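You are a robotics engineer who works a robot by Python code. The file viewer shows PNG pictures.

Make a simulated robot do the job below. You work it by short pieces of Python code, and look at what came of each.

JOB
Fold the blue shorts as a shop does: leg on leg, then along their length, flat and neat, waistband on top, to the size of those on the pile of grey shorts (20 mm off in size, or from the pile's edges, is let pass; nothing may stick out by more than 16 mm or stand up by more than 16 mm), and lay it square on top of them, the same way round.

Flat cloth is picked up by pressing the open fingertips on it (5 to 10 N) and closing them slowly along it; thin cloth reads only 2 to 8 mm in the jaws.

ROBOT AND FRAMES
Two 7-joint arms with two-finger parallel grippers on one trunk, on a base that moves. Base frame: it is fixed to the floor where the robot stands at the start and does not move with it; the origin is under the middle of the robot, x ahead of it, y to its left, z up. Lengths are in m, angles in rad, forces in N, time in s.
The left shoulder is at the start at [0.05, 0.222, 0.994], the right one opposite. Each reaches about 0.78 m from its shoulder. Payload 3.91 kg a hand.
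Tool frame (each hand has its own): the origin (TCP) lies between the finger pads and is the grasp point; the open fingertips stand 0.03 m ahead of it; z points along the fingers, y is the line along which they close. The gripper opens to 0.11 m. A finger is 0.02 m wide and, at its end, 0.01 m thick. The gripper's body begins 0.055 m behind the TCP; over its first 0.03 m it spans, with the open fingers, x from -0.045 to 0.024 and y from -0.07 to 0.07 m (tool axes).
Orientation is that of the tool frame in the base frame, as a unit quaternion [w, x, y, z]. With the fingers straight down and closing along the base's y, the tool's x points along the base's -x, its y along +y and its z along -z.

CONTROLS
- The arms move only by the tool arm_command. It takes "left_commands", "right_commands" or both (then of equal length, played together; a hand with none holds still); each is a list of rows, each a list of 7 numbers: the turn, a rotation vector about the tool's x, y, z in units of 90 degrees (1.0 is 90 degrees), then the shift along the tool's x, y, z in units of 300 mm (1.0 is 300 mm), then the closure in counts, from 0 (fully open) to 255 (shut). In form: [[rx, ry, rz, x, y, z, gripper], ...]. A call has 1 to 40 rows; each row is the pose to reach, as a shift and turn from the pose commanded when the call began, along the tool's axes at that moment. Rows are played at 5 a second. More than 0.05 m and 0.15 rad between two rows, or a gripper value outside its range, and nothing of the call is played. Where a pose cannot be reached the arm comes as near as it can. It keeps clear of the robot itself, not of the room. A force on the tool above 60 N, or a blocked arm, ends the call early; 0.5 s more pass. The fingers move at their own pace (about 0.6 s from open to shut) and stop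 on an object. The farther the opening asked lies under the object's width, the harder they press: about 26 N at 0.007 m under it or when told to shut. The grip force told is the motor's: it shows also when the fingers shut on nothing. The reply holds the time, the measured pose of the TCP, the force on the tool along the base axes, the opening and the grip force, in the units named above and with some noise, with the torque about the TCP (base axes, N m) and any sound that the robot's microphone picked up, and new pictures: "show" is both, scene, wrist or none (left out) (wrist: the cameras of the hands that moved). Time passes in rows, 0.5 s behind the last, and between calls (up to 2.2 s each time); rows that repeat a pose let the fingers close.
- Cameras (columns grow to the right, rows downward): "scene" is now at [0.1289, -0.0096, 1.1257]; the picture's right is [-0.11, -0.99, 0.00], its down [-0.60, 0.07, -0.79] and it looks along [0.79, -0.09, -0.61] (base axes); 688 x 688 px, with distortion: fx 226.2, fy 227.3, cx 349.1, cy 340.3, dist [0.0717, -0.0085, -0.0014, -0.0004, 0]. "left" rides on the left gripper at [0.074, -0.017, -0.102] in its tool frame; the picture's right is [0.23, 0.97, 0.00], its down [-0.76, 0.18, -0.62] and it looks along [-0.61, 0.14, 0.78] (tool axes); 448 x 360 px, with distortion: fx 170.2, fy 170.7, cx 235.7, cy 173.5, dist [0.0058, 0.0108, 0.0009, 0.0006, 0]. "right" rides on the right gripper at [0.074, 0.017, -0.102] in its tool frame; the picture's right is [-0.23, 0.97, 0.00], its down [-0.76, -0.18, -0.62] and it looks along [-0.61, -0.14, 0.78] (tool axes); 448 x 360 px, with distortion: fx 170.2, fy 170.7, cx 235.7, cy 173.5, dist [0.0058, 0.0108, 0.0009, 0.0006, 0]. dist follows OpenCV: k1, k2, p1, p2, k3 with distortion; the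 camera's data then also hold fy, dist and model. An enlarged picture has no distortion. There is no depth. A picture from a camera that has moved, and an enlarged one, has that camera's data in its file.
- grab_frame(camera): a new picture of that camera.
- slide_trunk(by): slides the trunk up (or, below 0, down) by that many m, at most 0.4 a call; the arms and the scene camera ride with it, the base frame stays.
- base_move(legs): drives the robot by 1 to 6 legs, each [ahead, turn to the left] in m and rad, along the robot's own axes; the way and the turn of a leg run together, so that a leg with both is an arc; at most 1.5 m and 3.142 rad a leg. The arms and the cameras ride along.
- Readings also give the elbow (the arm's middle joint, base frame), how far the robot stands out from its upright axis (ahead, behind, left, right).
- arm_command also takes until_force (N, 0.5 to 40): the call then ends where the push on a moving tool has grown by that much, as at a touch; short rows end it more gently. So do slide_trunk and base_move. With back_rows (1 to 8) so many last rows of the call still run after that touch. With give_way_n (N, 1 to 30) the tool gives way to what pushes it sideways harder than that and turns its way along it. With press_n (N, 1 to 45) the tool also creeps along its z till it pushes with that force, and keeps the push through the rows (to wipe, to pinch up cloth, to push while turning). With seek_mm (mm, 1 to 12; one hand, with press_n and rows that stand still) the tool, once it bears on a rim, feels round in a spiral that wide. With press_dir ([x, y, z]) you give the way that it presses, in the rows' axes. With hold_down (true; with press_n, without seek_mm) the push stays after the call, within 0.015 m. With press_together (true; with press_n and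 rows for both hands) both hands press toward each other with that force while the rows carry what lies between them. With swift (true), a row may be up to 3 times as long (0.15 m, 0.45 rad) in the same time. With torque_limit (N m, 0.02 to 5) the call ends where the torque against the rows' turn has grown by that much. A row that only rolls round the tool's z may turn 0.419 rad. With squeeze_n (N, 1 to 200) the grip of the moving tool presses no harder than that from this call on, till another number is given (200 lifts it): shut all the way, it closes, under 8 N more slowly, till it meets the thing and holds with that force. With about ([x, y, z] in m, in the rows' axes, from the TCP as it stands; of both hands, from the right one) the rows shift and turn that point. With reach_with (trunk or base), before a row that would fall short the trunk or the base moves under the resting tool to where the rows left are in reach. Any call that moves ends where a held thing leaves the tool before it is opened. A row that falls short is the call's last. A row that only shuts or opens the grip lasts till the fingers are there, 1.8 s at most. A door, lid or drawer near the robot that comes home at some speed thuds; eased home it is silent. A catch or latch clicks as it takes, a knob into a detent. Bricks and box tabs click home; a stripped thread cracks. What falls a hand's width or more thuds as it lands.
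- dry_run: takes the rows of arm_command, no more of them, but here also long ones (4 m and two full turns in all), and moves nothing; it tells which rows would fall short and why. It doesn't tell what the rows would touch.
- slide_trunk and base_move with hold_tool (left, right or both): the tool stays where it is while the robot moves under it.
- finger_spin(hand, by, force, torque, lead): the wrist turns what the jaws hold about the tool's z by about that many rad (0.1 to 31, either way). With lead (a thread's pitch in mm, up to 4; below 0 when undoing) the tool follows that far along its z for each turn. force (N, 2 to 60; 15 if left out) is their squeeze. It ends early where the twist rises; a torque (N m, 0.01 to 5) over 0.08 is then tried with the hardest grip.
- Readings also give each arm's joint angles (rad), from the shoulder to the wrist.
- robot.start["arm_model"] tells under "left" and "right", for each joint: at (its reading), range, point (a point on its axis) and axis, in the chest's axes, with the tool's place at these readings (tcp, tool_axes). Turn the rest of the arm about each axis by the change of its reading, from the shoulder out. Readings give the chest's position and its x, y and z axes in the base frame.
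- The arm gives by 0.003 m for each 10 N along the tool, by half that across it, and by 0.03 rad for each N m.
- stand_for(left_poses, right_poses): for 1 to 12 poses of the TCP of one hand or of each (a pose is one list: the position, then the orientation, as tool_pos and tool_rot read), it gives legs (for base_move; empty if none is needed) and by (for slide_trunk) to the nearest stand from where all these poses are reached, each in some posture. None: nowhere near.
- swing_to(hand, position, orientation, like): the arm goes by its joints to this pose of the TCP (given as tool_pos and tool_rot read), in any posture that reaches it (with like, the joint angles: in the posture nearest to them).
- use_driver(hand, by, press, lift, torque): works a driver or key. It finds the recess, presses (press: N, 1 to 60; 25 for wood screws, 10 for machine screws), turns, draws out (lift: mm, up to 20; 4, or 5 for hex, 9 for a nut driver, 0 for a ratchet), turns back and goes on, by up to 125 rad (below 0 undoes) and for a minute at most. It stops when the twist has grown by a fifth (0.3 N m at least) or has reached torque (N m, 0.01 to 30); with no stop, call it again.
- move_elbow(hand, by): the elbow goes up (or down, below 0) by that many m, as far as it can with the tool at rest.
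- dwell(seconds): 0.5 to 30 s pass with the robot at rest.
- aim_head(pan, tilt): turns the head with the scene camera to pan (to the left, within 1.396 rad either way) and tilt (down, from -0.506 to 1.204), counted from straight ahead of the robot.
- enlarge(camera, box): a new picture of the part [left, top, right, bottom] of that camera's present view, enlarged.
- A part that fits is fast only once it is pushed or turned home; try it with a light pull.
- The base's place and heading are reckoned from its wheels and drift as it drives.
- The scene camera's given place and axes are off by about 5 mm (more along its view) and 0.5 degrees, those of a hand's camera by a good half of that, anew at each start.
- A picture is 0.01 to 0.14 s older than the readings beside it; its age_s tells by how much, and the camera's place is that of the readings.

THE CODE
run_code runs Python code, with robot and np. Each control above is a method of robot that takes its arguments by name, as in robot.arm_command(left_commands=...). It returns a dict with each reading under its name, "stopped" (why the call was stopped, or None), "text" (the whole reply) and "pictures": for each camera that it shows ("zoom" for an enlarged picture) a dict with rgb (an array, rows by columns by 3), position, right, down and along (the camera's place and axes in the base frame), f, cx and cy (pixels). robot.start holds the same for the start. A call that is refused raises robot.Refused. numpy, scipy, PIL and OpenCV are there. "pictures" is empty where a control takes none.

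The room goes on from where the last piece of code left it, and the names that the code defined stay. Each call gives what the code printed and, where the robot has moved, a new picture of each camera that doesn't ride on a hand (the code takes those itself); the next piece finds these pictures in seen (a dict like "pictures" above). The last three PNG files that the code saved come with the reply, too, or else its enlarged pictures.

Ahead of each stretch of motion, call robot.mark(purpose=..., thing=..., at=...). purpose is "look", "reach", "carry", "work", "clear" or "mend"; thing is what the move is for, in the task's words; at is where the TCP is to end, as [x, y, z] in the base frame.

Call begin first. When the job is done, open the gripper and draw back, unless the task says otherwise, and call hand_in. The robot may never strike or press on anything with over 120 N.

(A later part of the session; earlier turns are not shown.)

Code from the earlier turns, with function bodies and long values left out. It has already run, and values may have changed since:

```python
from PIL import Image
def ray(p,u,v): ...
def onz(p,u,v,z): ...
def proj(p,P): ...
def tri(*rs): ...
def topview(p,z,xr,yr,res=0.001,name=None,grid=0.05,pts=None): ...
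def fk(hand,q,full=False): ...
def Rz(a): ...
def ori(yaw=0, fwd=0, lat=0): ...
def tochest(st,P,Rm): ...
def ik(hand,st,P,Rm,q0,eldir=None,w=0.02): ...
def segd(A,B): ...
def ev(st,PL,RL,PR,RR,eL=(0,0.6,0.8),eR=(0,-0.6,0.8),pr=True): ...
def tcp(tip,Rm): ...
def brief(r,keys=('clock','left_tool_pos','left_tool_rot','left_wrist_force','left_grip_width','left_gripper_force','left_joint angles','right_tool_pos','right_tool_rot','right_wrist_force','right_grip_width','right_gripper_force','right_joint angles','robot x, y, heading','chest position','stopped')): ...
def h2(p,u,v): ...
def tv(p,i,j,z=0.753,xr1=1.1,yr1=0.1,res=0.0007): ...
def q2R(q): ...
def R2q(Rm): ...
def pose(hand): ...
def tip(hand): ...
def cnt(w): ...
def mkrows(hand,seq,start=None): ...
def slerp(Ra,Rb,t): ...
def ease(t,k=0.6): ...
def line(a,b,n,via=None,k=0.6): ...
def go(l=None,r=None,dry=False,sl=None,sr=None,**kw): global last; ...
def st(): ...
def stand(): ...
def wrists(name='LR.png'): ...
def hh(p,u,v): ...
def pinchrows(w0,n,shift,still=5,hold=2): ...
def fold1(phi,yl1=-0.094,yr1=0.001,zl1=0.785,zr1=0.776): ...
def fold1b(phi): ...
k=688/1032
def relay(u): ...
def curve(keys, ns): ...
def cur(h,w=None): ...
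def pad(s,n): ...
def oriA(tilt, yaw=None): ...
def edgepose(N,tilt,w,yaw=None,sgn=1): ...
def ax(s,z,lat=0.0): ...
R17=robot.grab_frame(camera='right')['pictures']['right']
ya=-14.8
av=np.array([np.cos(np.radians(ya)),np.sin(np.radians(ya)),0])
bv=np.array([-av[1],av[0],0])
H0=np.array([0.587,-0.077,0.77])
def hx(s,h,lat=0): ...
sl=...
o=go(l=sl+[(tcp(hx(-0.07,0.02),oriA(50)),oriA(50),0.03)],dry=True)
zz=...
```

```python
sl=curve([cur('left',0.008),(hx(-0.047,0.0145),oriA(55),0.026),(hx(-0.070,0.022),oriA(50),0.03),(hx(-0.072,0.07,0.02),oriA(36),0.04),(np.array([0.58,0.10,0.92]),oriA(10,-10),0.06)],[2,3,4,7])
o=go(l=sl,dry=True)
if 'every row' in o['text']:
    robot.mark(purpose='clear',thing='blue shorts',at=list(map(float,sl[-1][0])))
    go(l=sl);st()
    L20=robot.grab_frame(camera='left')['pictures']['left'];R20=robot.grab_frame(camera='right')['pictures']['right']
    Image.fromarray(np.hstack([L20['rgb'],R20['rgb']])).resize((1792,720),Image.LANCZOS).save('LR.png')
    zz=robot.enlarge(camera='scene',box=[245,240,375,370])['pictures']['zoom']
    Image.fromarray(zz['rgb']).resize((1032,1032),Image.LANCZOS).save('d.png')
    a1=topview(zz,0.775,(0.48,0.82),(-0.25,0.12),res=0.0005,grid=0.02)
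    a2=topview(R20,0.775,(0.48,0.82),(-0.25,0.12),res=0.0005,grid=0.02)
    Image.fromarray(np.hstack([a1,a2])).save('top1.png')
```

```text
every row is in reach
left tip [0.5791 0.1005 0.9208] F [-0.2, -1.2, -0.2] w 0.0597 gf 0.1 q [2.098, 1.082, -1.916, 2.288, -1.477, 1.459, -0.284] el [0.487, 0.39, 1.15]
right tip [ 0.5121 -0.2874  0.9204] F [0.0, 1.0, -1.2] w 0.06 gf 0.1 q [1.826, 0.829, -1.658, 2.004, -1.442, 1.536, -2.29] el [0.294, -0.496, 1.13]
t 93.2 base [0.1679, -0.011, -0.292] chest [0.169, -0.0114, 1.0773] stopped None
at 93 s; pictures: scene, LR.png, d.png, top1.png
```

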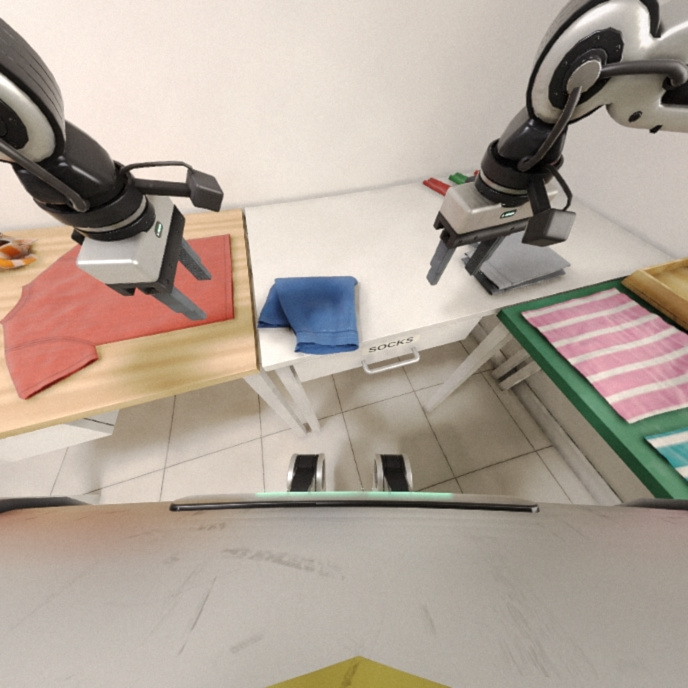

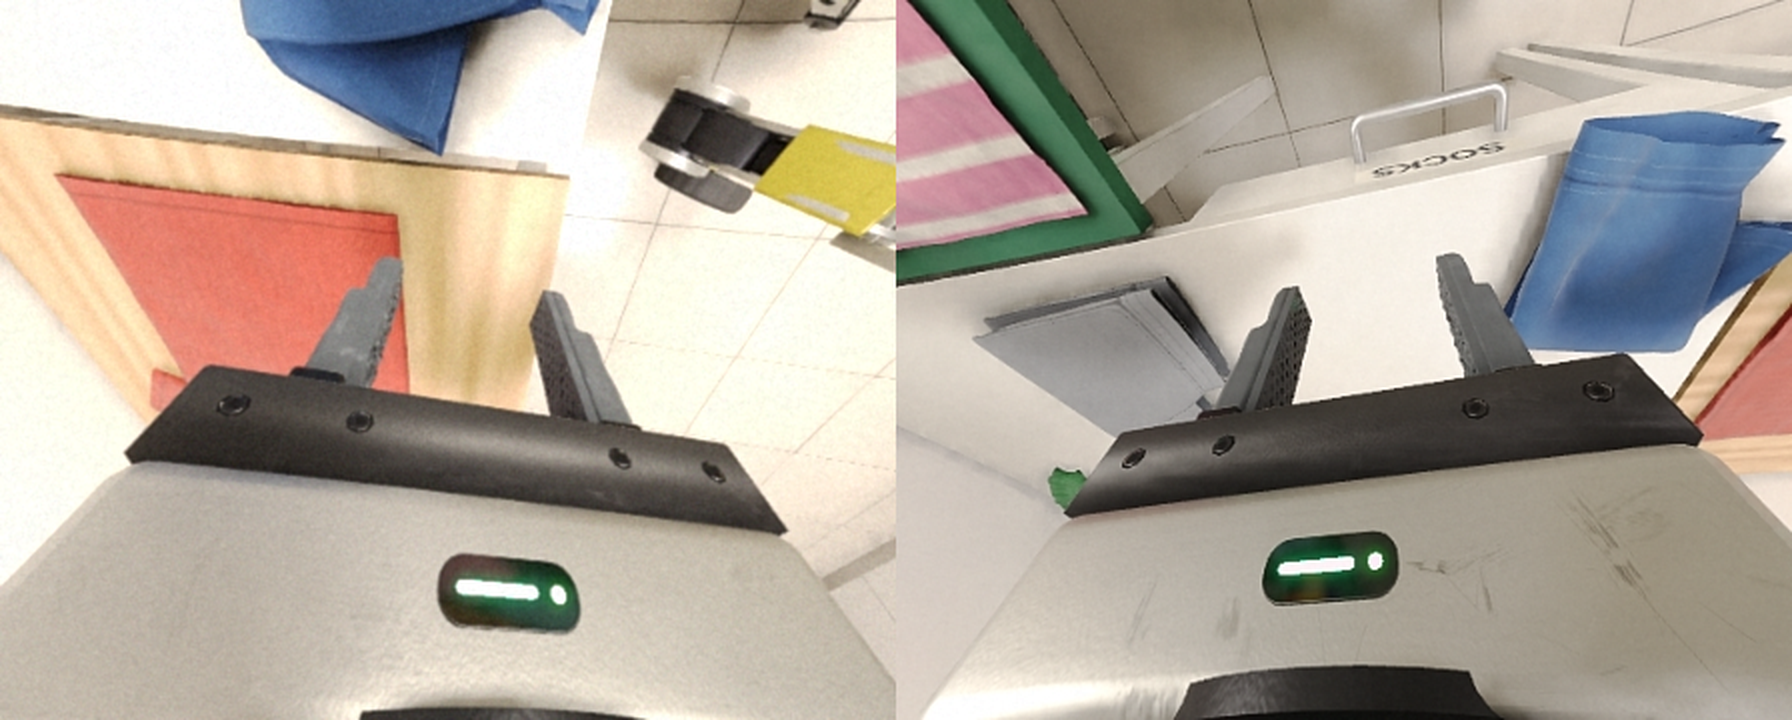

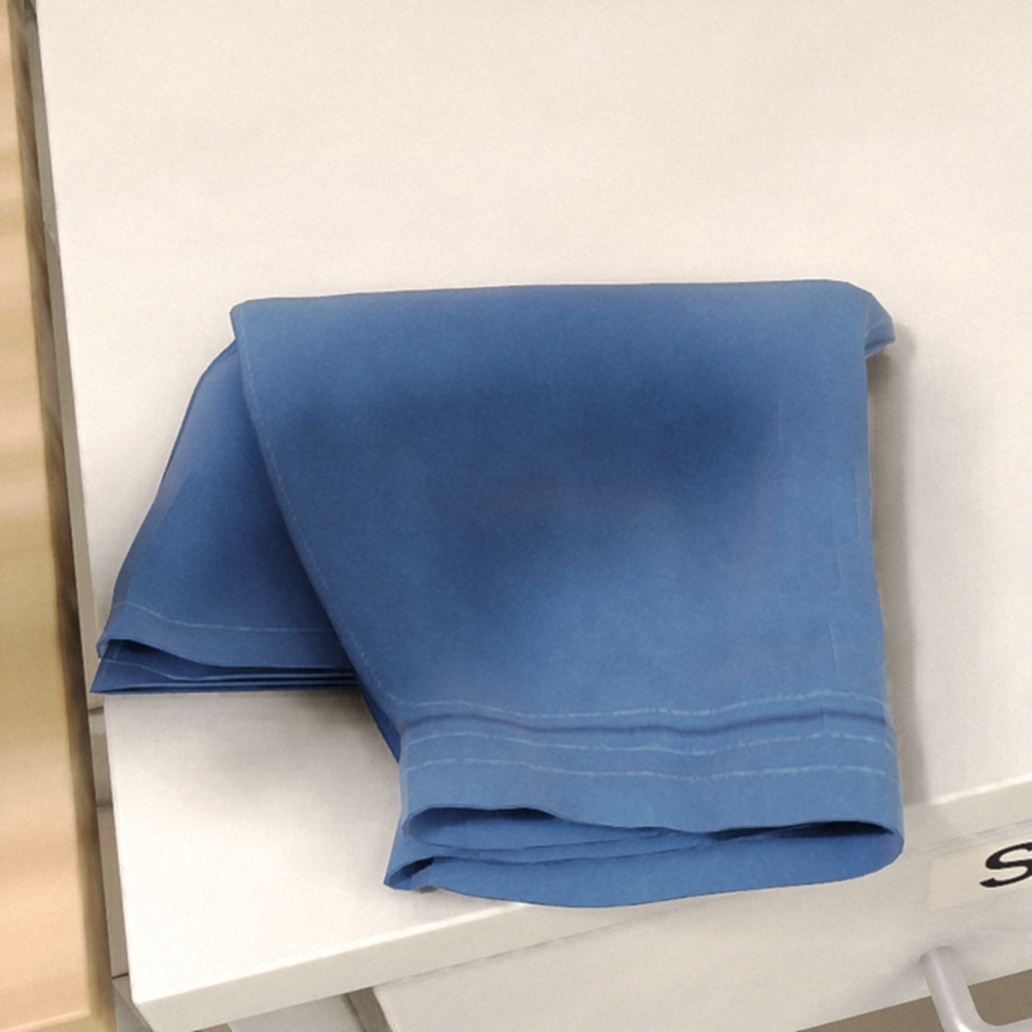

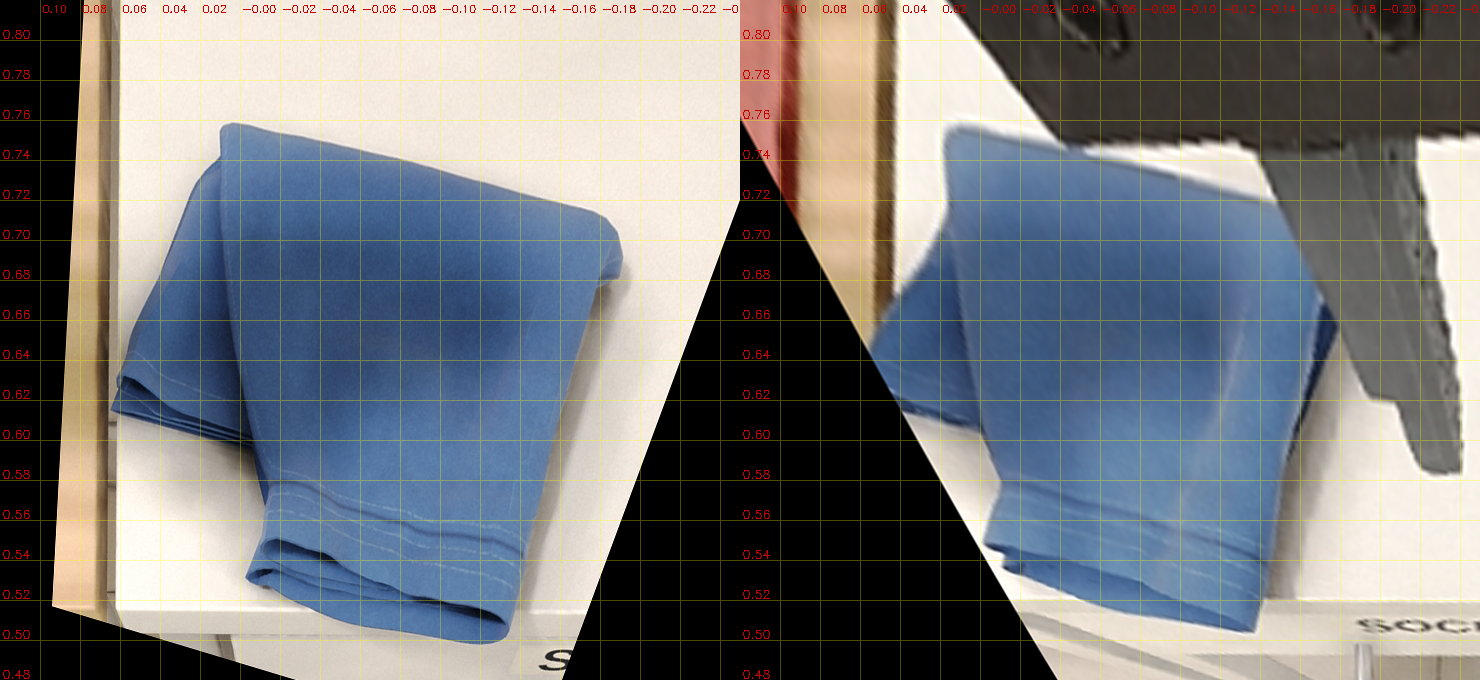

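```python
Ra20=robot.enlarge(camera='right',box=[288,50,448,178])['pictures']['zoom']
Image.fromarray(Ra20['rgb']).resize((896,720),Image.LANCZOS).save('a.png')
zz20=zz
F=np.diag([-1.,-1,1])
def oriB(tilt,yaw): return oriA(tilt,yaw)@F
qr_=np.array([1.7,0.2,-2.0,1.2,-1.3,1.2,-0.4])
for stn in ((0.285,-0.19,0),(0.285,-0.19,8),(0.245,-0.17,5),(0.27,-0.17,5)):
    for nm,t_,Rm in (('pick',[0.715,-0.085,0.77],oriB(-20,-14.8)),('lift',[0.68,-0.10,1.0],oriB(-15,-20)),('touch',[0.675,-0.50,0.99],oriB(-20,-87)),('lay',[0.675,-0.685,0.80],oriB(-38,-87))):
        q,e,W=ik('right',(stn[0],stn[1],np.radians(stn[2]),1.076),tcp(t_,Rm),Rm,qr_,(0,-0.8,0.5),0.005)
        print(stn,nm,round(e,4),'d %.3f'%np.linalg.norm(W[2]-W[0]),np.round(q,2),'elbow',W[1])
```

```text
(0.285, -0.19, 0) pick 0.0 d 0.556 [ 1.55 -0.24 -2.01  0.79 -0.93  1.38 -0.41] elbow [ 0.6193 -0.3229  1.0615]
(0.285, -0.19, 0) lift 0.0 d 0.513 [ 2.12 -0.08 -1.92  1.15 -0.65  1.52 -0.14] elbow [ 0.5898 -0.3696  1.2252]
(0.285, -0.19, 0) touch 0.0 d 0.399 [ 2.66  1.16 -2.52  1.78 -0.87  1.46  0.37] elbow [ 0.4102 -0.6799  1.1839]
(0.285, -0.19, 0) lay 0.0 d 0.545 [ 1.7   1.24 -2.25  0.89 -0.59  1.53 -0.62] elbow [ 0.4473 -0.6886  1.0779]
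(0.285, -0.19, 8) pick 0.0 d 0.527 [ 1.61 -0.01 -2.04  1.05 -0.93  1.27 -0.3 ] elbow [ 0.6572 -0.3407  1.0787]
(0.285, -0.19, 8) lift 0.0 d 0.484 [ 2.16  0.11 -1.95  1.34 -0.66  1.46 -0.04] elbow [ 0.6169 -0.3827  1.2352]
(0.285, -0.19, 8) touch 0.0 d 0.377 [ 2.17  1.52 -1.78  1.88 -1.1   1.76  0.56] elbow [ 0.4368 -0.6923  1.0919]
(0.285, -0.19, 8) lay 0.0 d 0.534 [ 1.73  1.51 -2.18  1.   -0.73  1.56 -0.59] elbow [ 0.4428 -0.6911  1.0705]
(0.245, -0.17, 5) pick 0.0 d 0.560 [ 1.54 -0.12 -2.01  0.74 -0.94  1.41 -0.49] elbow [ 0.6017 -0.3092  1.0589]
(0.245, -0.17, 5) lift 0.0 d 0.516 [ 2.09  0.05 -1.95  1.13 -0.7   1.56 -0.18] elbow [ 0.5753 -0.361   1.2179]
(0.245, -0.17, 5) touch 0.0 d 0.428 [ 2.65  1.23 -2.52  1.65 -0.93  1.55  0.32] elbow [ 0.4038 -0.657   1.1657]
(0.245, -0.17, 5) lay 0.0 d 0.578 [ 1.44  1.16 -2.02  0.5  -0.59  1.71 -0.73] elbow [ 0.4699 -0.6402  1.0504]
(0.27, -0.17, 5) pick 0.0 d 0.539 [ 1.59 -0.05 -2.03  0.95 -0.93  1.33 -0.38] elbow [ 0.6315 -0.3275  1.0721]
(0.27, -0.17, 5) lift 0.0 d 0.496 [ 2.14  0.09 -1.95  1.27 -0.68  1.5  -0.12] elbow [ 0.5947 -0.3721  1.2293]
(0.27, -0.17, 5) touch 0.0 d 0.407 [ 2.51  1.38 -2.23  1.75 -1.04  1.67  0.42] elbow [ 0.4159 -0.6709  1.126 ]
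(0.27, -0.17, 5) lay 0.0 d 0.562 [ 1.61  1.29 -2.19  0.72 -0.58  1.62 -0.71] elbow [ 0.4624 -0.6586  1.0682]
at 93 s; pictures: a.png
```

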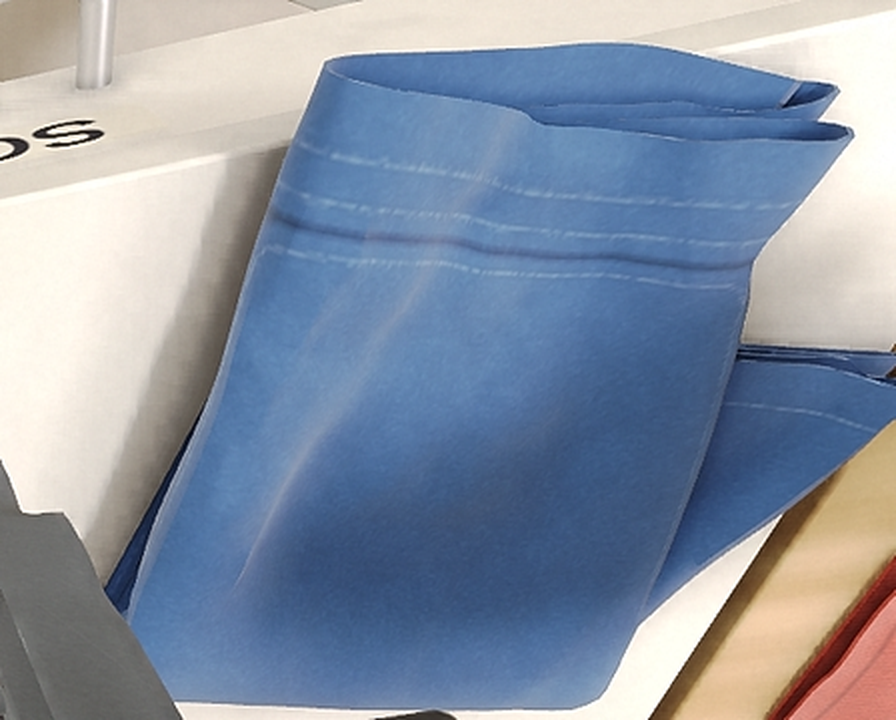

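```python
print('band outer corner',tri(h2(Ra20,853,130),ray(zz20,402*k,820*k)))
print('band mid kink',tri(h2(Ra20,535,122),ray(zz20,700*k,830*k)))
print('band seam corner',tri(h2(Ra20,324,62),ray(zz20,904*k,845*k)))
print('band low corner',tri(h2(Ra20,838,86),ray(zz20,384*k,884*k)))
print('fold outer corner',tri(h2(Ra20,600,700),ray(zz20,232*k,310*k)))
def simlegs(p,legs):
    x,y,h=p
    for d,a in legs:
        c=d if abs(a)<1e-6 else d*np.sin(a/2)/(a/2)
        x+=c*np.cos(h+a/2);y+=c*np.sin(h+a/2);h+=a
    return x,y,np.degrees(h)
legs=[[0.03,-0.80],[0.165,0],[0.03,1.19]]
print(simlegs(stand()[:3],legs))
robot.mark(purpose='reach',thing='folded blue shorts',at=[0.71,-0.32,0.95])
last=robot.base_move(legs=legs);st()
last=robot.aim_head(pan=-0.45,tilt=1.0)
```

```text
band outer corner (array([ 0.543 , -0.011 ,  0.7845]), [0.0003, 0.0003])
band mid kink (array([ 0.526 , -0.0839,  0.7759]), [0.0027, 0.0027])
band seam corner (array([ 0.5057, -0.1349,  0.7714]), [0.0, 0.0])
band low corner (array([ 0.539 , -0.0013,  0.7645]), [0.0011, 0.0011])
fold outer corner (array([0.7425, 0.0078, 0.7859]), [0.0001, 0.0001])
(np.float64(0.29223045667345887), np.float64(-0.19003691774778833), np.float64(5.577511825655255))
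left tip [ 0.614  -0.3424  0.9205] F [-1.1, -0.1, -0.3] w 0.0597 gf 0.1 q [2.096, 1.077, -1.916, 2.29, -1.48, 1.461, -0.278] el [0.754, -0.073, 1.15]
right tip [ 0.2926 -0.5688  0.9203] F [1.0, -0.7, -0.2] w 0.06 gf 0.1 q [1.826, 0.829, -1.658, 2.005, -1.442, 1.536, -2.292] el [-0.009, -0.562, 1.13]
t 102.2 base [0.2449, -0.1324, -1.08] chest [0.2456, -0.131, 1.0773] stopped stopped in leg 2: the robot was blocked (no touch is felt); the commanded pose is now the measured one
at 104 s; pictures: scene
```

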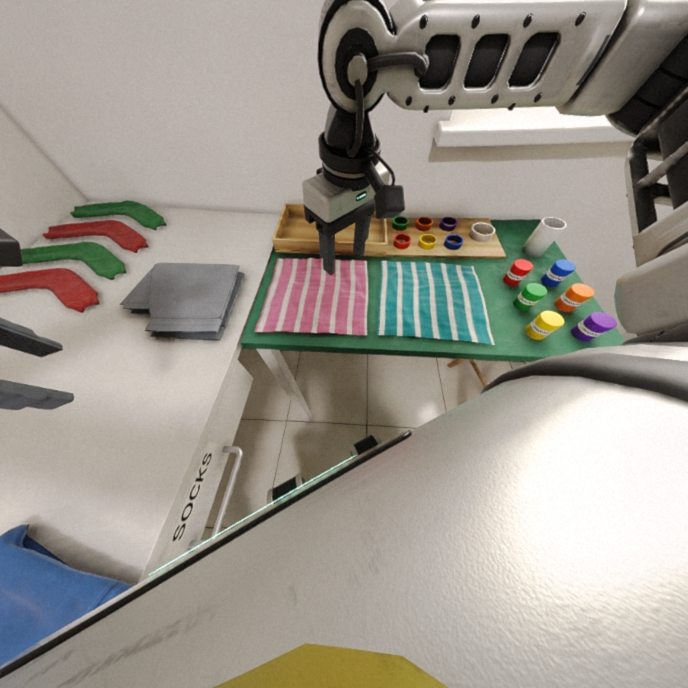

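```python
print(last['text'])
L21,R21=wrists()
S21=robot.grab_frame(camera='scene')['pictures']['scene']
z21=robot.enlarge(camera='scene',box=[0,380,340,688])['pictures']['zoom']
Image.fromarray(z21['rgb']).save('d.png')
_=topview(S21,0.775,(0.42,0.86),(-0.8,0.12),res=0.0008,grid=0.05,name='top1.png')
```

```text
clock: 103.5
left_tool_pos: [0.6109, -0.3381, 0.95]
left_tool_rot: [0.028, -0.299, 0.95, -0.084]
left_wrist_force: [-1.2, -0.2, -0.5]
left_ft_torque: [-0.03, -0.21, -0.02]
left_grip_width: 0.0597
left_gripper_force: 0.1
left_joint angles: [2.096, 1.077, -1.916, 2.29, -1.48, 1.461, -0.278]
left_elbow: [0.754, -0.073, 1.15]
right_tool_pos: [0.2908, -0.5669, 0.9502]
right_tool_rot: [0.04, 0.37, 0.928, -0.019]
right_wrist_force: [1.0, -0.7, -0.2]
right_ft_torque: [0.0, 0.01, 0.07]
right_grip_width: 0.06
right_gripper_force: 0.1
right_joint angles: [1.826, 0.829, -1.658, 2.005, -1.442, 1.536, -2.292]
right_elbow: [-0.009, -0.562, 1.13]
trunk travel left (down, up): [-0.319, 0.163]
robot x, y, heading: [0.2449, -0.1324, -1.08]
stands out: [0.45, 0.29, 0.54, 0.49]
chest position: [0.2456, -0.131, 1.0773]
chest axes: [[0.4729, -0.8811, 0.0], [0.8811, 0.4729, 0.0], [0.0, 0.0, 1.0]]
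head pan, tilt: [-0.45, 1.0]
stops so far: 2
at 104 s; pictures: LR.png, d.png, top1.png
```

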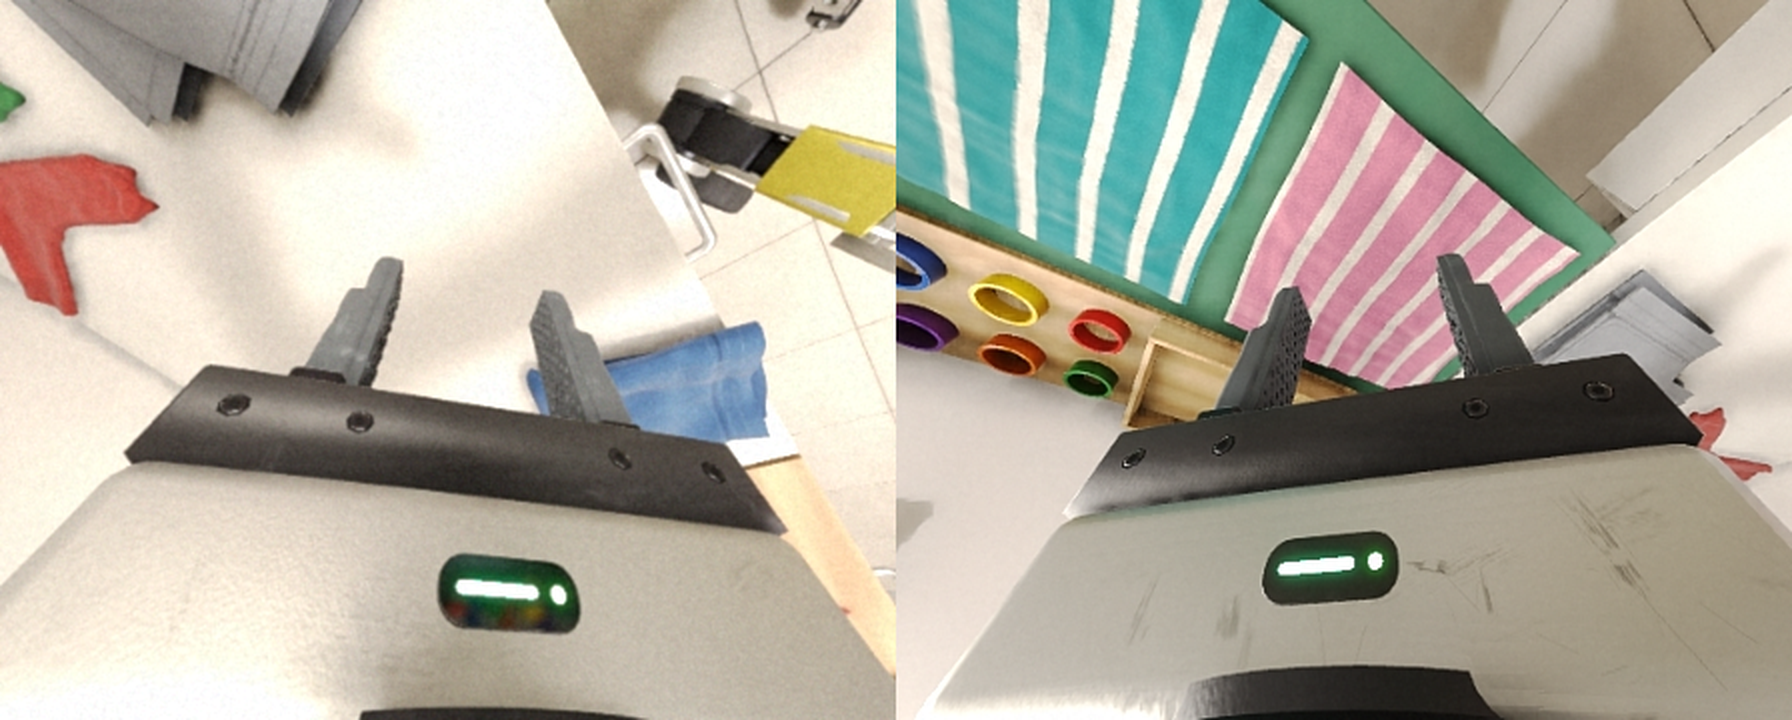

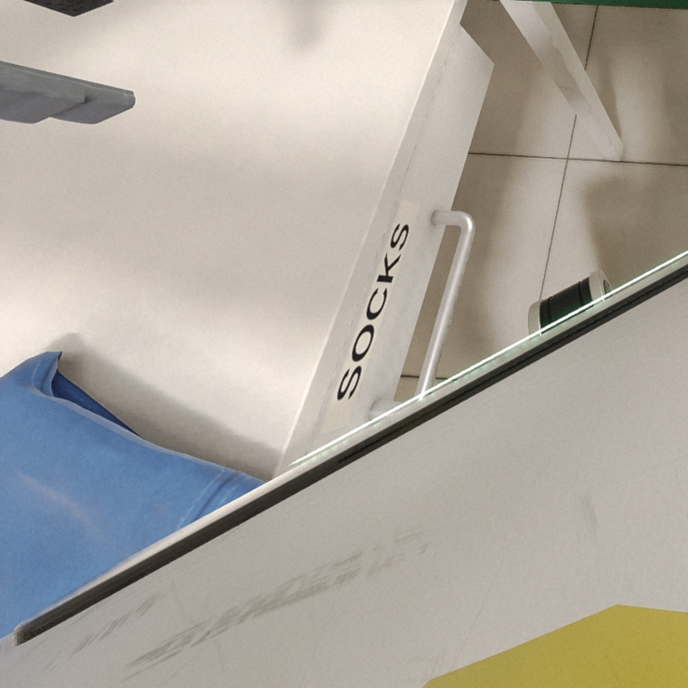

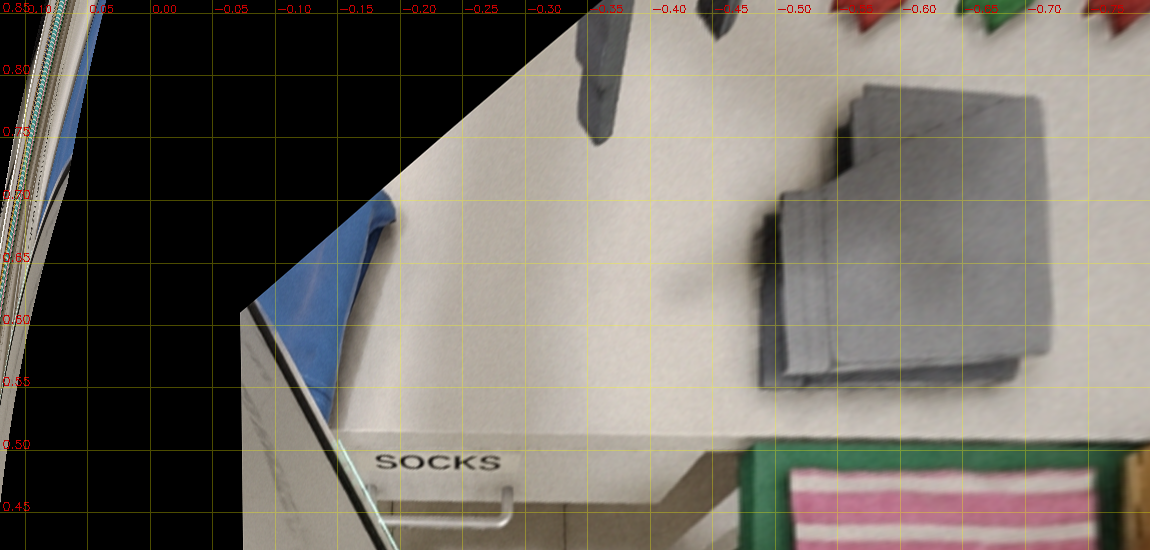

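```python
Lk=robot.enlarge(camera='left',box=[290,0,448,160])['pictures']['zoom']
Image.fromarray(Lk['rgb']).resize((896,720),Image.LANCZOS).save('a.png')
print('knee',tri(ray(z21,565,290),hh(L21,668,118)))
print('handle far end',tri(ray(z21,466,219),hh(L21,658,131)))
print('cams',L21['position'],z21['position'])
Zp21=robot.enlarge(camera='scene',box=[105,230,255,380])['pictures']['zoom']
_=topview(Zp21,0.778,(0.52,0.83),(-0.76,-0.45),res=0.0004,grid=0.02,name='top1.png')
```

```text
knee (array([ 0.4425, -0.2479,  0.4475]), [0.0005, 0.0005])
handle far end (array([ 0.4912, -0.2945,  0.672 ]), [0.0022, 0.0022])
cams [ 0.5494 -0.3787  1.0533] [ 0.2675 -0.2378  1.1806]
at 104 s; pictures: a.png, top1.png
```

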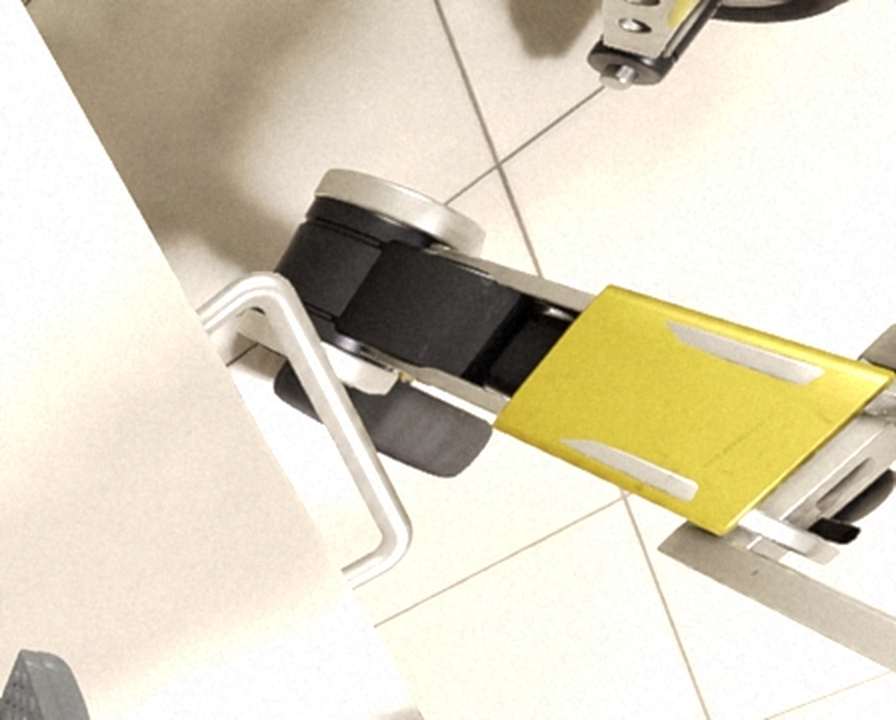

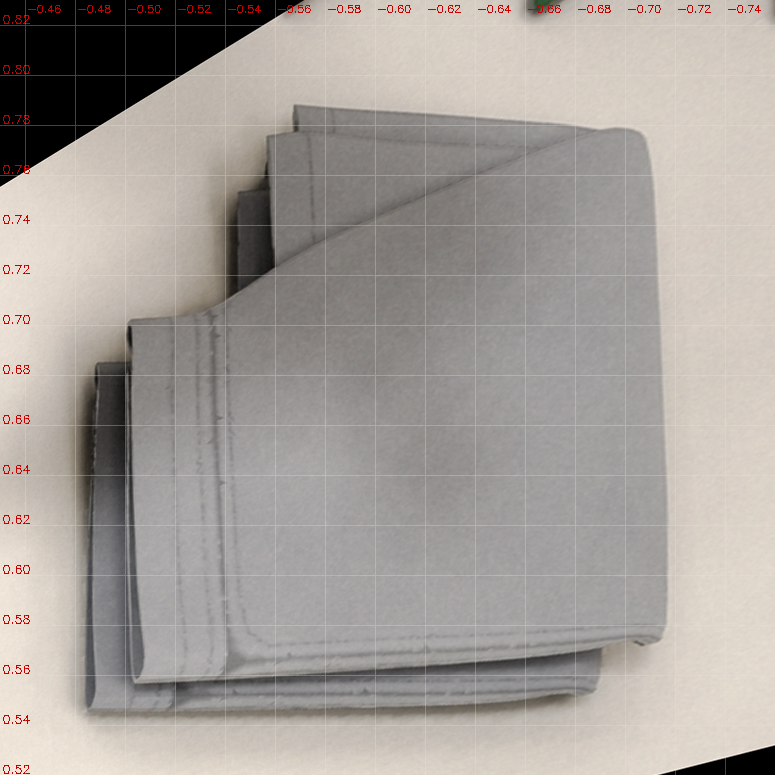

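```python
legs=[[0,-0.60],[0.075,0],[0,1.97]]
print(simlegs(stand()[:3],legs))
robot.mark(purpose='reach',thing='folded blue shorts',at=[0.68,-0.25,0.95])
last=robot.base_move(legs=legs);st()
print(last['text'][-300:])
```

```text
(np.float64(0.23755949057804338), np.float64(-0.20556775582136977), np.float64(16.718361376930893))
left tip [0.5102 0.1191 0.9204] F [1.5, 0.3, -1.4] w 0.0597 gf 0.1 q [2.094, 1.079, -1.915, 2.29, -1.48, 1.461, -0.278] el [0.27, 0.305, 1.15]
right tip [ 0.6763 -0.2368  0.9206] F [0.6, 3.0, -0.5] w 0.06 gf 0.0 q [1.826, 0.827, -1.656, 2.004, -1.442, 1.538, -2.29] el [0.617, -0.533, 1.13]
t 110.8 base [0.2382, -0.2064, 0.318] chest [0.2372, -0.2062, 1.0773] stopped None
nk travel left (down, up): [-0.319, 0.163]
robot x, y, heading: [0.2382, -0.2064, 0.318]
stands out: [0.45, 0.29, 0.54, 0.49]
chest position: [0.2372, -0.2062, 1.0773]
chest axes: [[0.9509, 0.3096, 0.0], [-0.3096, 0.9509, -0.0002], [-0.0001, 0.0002, 1.0]]
head pan, tilt: [-0.45, 1.0]
stops so far: 2
at 111 s; pictures: scene
```

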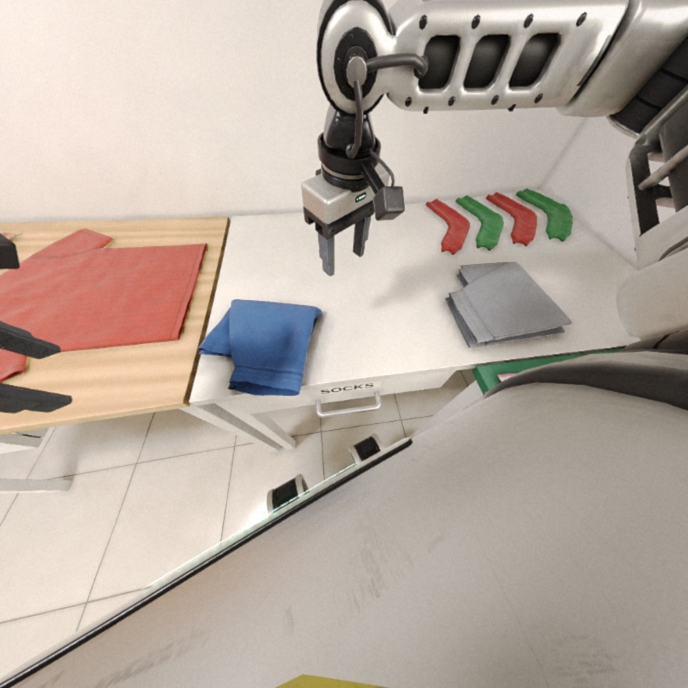

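```python
Zb22=robot.enlarge(camera='scene',box=[190,275,330,415])['pictures']['zoom']
Zp22=robot.enlarge(camera='scene',box=[435,235,580,380])['pictures']['zoom']
R22=robot.grab_frame(camera='right')['pictures']['right']
a1=topview(Zb22,0.776,(0.48,0.82),(-0.23,0.10),res=0.0004,grid=0.02)
a2=topview(Zp22,0.778,(0.48,0.82),(-0.77,-0.44),res=0.0004,grid=0.02)
Image.fromarray(np.hstack([a1,a2])).save('top1.png')
Image.fromarray(np.hstack([Zb22['rgb'],Zp22['rgb']])).save('c.png')
Image.fromarray(R22['rgb']).resize((896,720),Image.LANCZOS).save('a.png')
```

```text
at 111 s; pictures: top1.png, c.png, a.png
```

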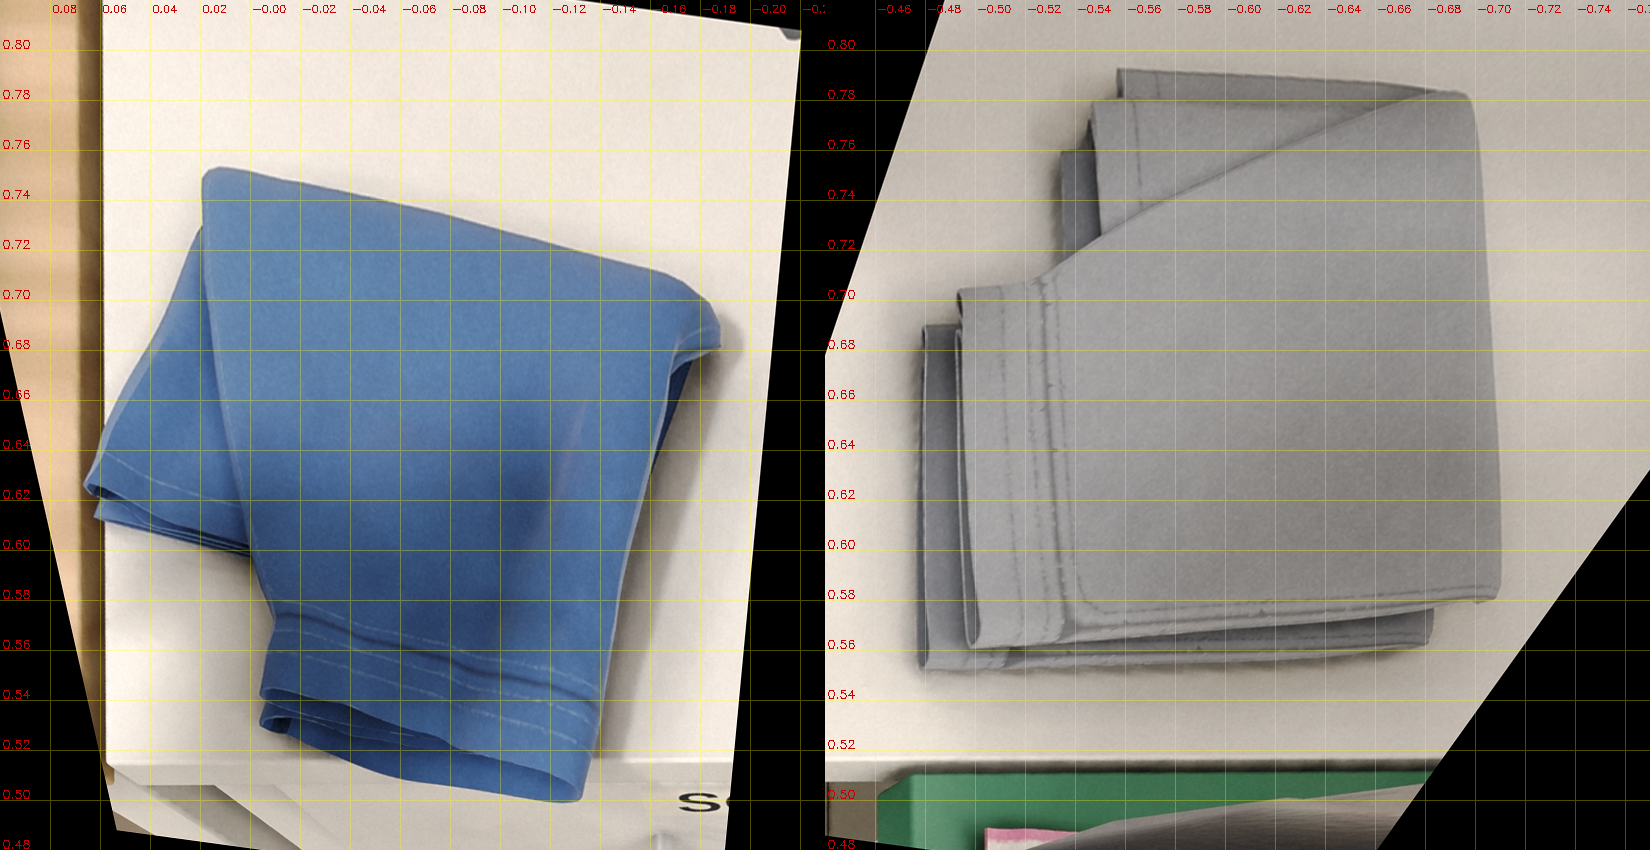

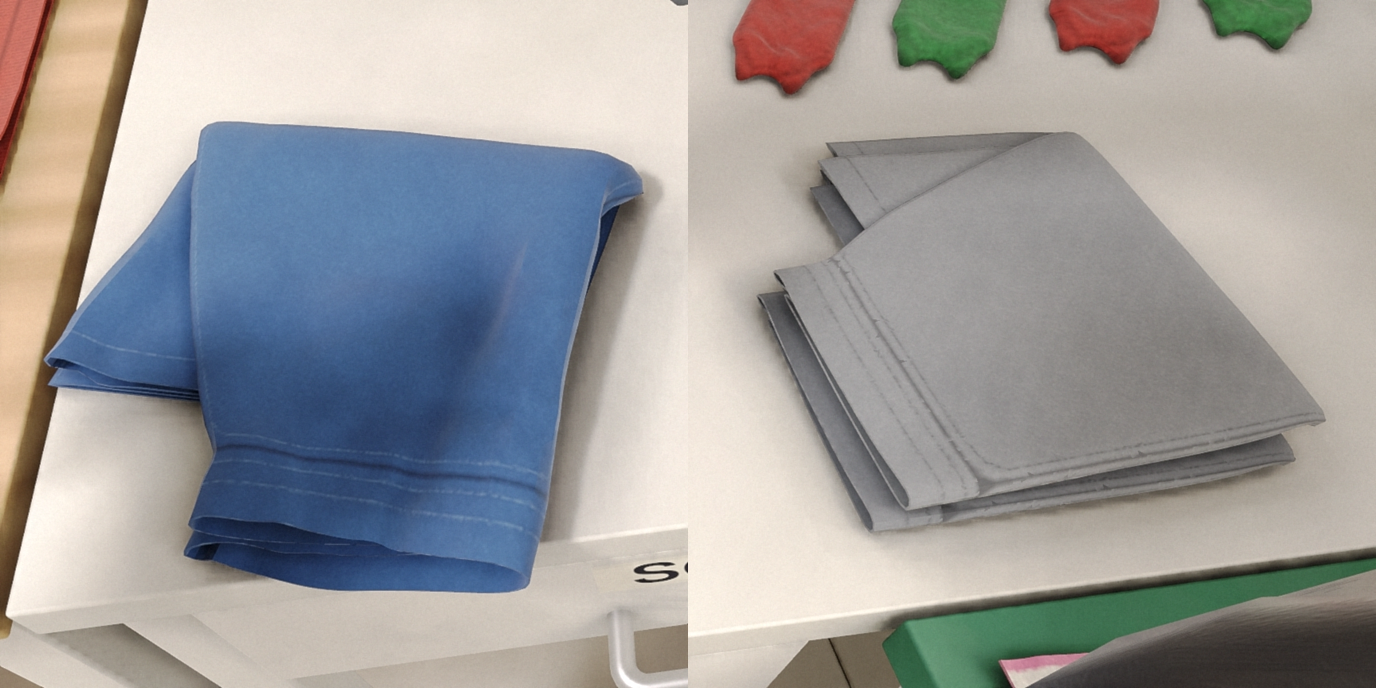

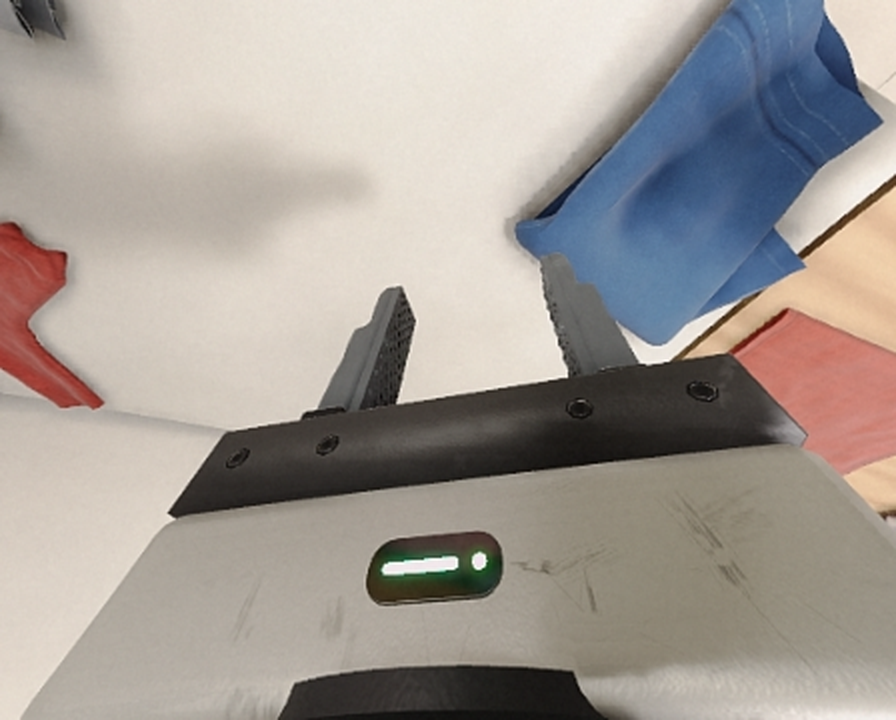

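```python
yb=-13.0
a1v=np.array([np.cos(np.radians(yb)),np.sin(np.radians(yb)),0]);b1v=np.array([-a1v[1],a1v[0],0])
def pk(s,l,z): return s*a1v+l*b1v+[0,0,z]
def foldgrip(N,tilt,w):
    Rm=oriB(tilt,yb);t=np.array(N)+Rm[:,1]*max(w,0.012)/2
    return (tcp(t,Rm),Rm,w)
N=pk(0.695,0.085,0.778)
g0=foldgrip(N,-14,0.05);print(g0[1])
tp=g0[0]+0.03*g0[1][:,2]
sr=curve([cur('right'),(tp+[-0.005,-0.03,0.10],slerp(pose('right')[1],g0[1],0.75),0.055),(tp+[0,0,0.055],g0[1],0.05)],[12,5])
o=go(r=sr+[g0,foldgrip(N,-28,0.0)],dry=True)
if 'every row' in o['text']:
    robot.mark(purpose='reach',thing='folded blue shorts',at=list(map(float,sr[-1][0])))
    go(r=sr);st()
    R23=robot.grab_frame(camera='right')['pictures']['right']
    Image.fromarray(R23['rgb']).resize((896,720),Image.LANCZOS).save('a.png')
    _=topview(R23,0.774,(0.60,0.80),(-0.21,0.05),res=0.0003,grid=0.02,name='top1.png',pts=[N,pk(0.729,0.085,0),pk(0.729,0.0,0),pk(0.729,0.17,0)])
```

```text
[[ 0.225   0.9454 -0.2357]
 [ 0.9744 -0.2183  0.0544]
 [-0.     -0.2419 -0.9703]]
every row is in reach
Traceback (most recent call last):
  File "code55", line 15, in <module>
    go(r=sr);st()
    ~~^^^^^^
  File "code16", line 29, in go
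    o=robot.arm_command(**a,**kw);last=o;return o
Refused: row 1 steps farther than a row can; nothing moved
at 111 s; pictures: scene
```

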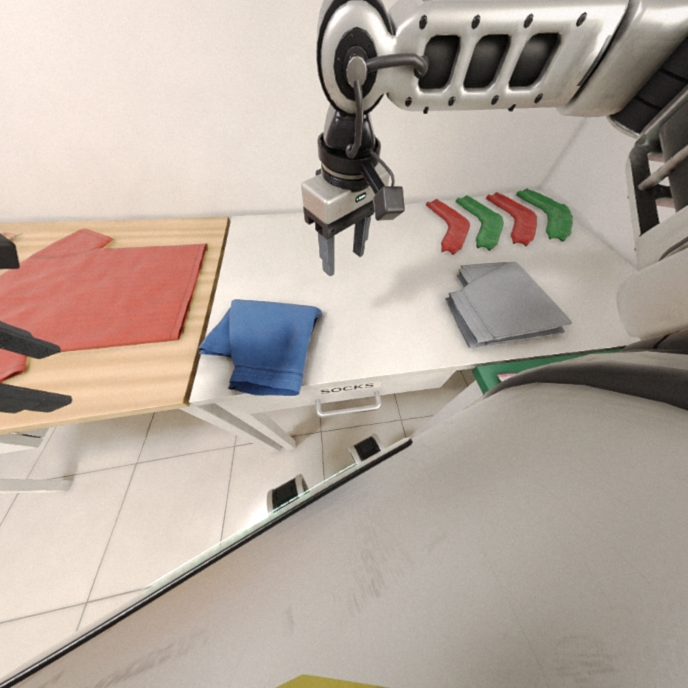

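```python
sr=curve([cur('right'),(tp+[-0.005,-0.03,0.10],slerp(pose('right')[1],g0[1],0.75),0.055),(tp+[0,0,0.055],g0[1],0.05)],[14,5])
o=go(r=sr+[g0,foldgrip(N,-28,0.0)],dry=True)
if 'every row' in o['text']:
    robot.mark(purpose='reach',thing='folded blue shorts',at=list(map(float,sr[-1][0])))
    go(r=sr);st()
    R23=robot.grab_frame(camera='right')['pictures']['right']
    Image.fromarray(R23['rgb']).resize((896,720),Image.LANCZOS).save('a.png')
    _=topview(R23,0.774,(0.60,0.80),(-0.21,0.05),res=0.0003,grid=0.02,name='top1.png',pts=[N,pk(0.729,0.085,0),pk(0.729,0.0,0),pk(0.729,0.17,0)])
```

```text
every row is in reach
left tip [0.5106 0.1187 0.9204] F [1.2, 0.3, -0.4] w 0.0597 gf 0.1 q [2.094, 1.079, -1.915, 2.29, -1.48, 1.461, -0.278] el [0.271, 0.305, 1.15]
right tip [ 0.72   -0.0793  0.8266] F [-0.3, -1.1, -1.3] w 0.051 gf 0.1 q [1.623, 0.19, -1.81, 1.079, -1.169, 1.44, -0.199] el [0.646, -0.346, 1.088]
t 114.9 base [0.2382, -0.2065, 0.318] chest [0.2373, -0.2063, 1.0771] stopped None
at 115 s; pictures: scene, a.png, top1.png
```

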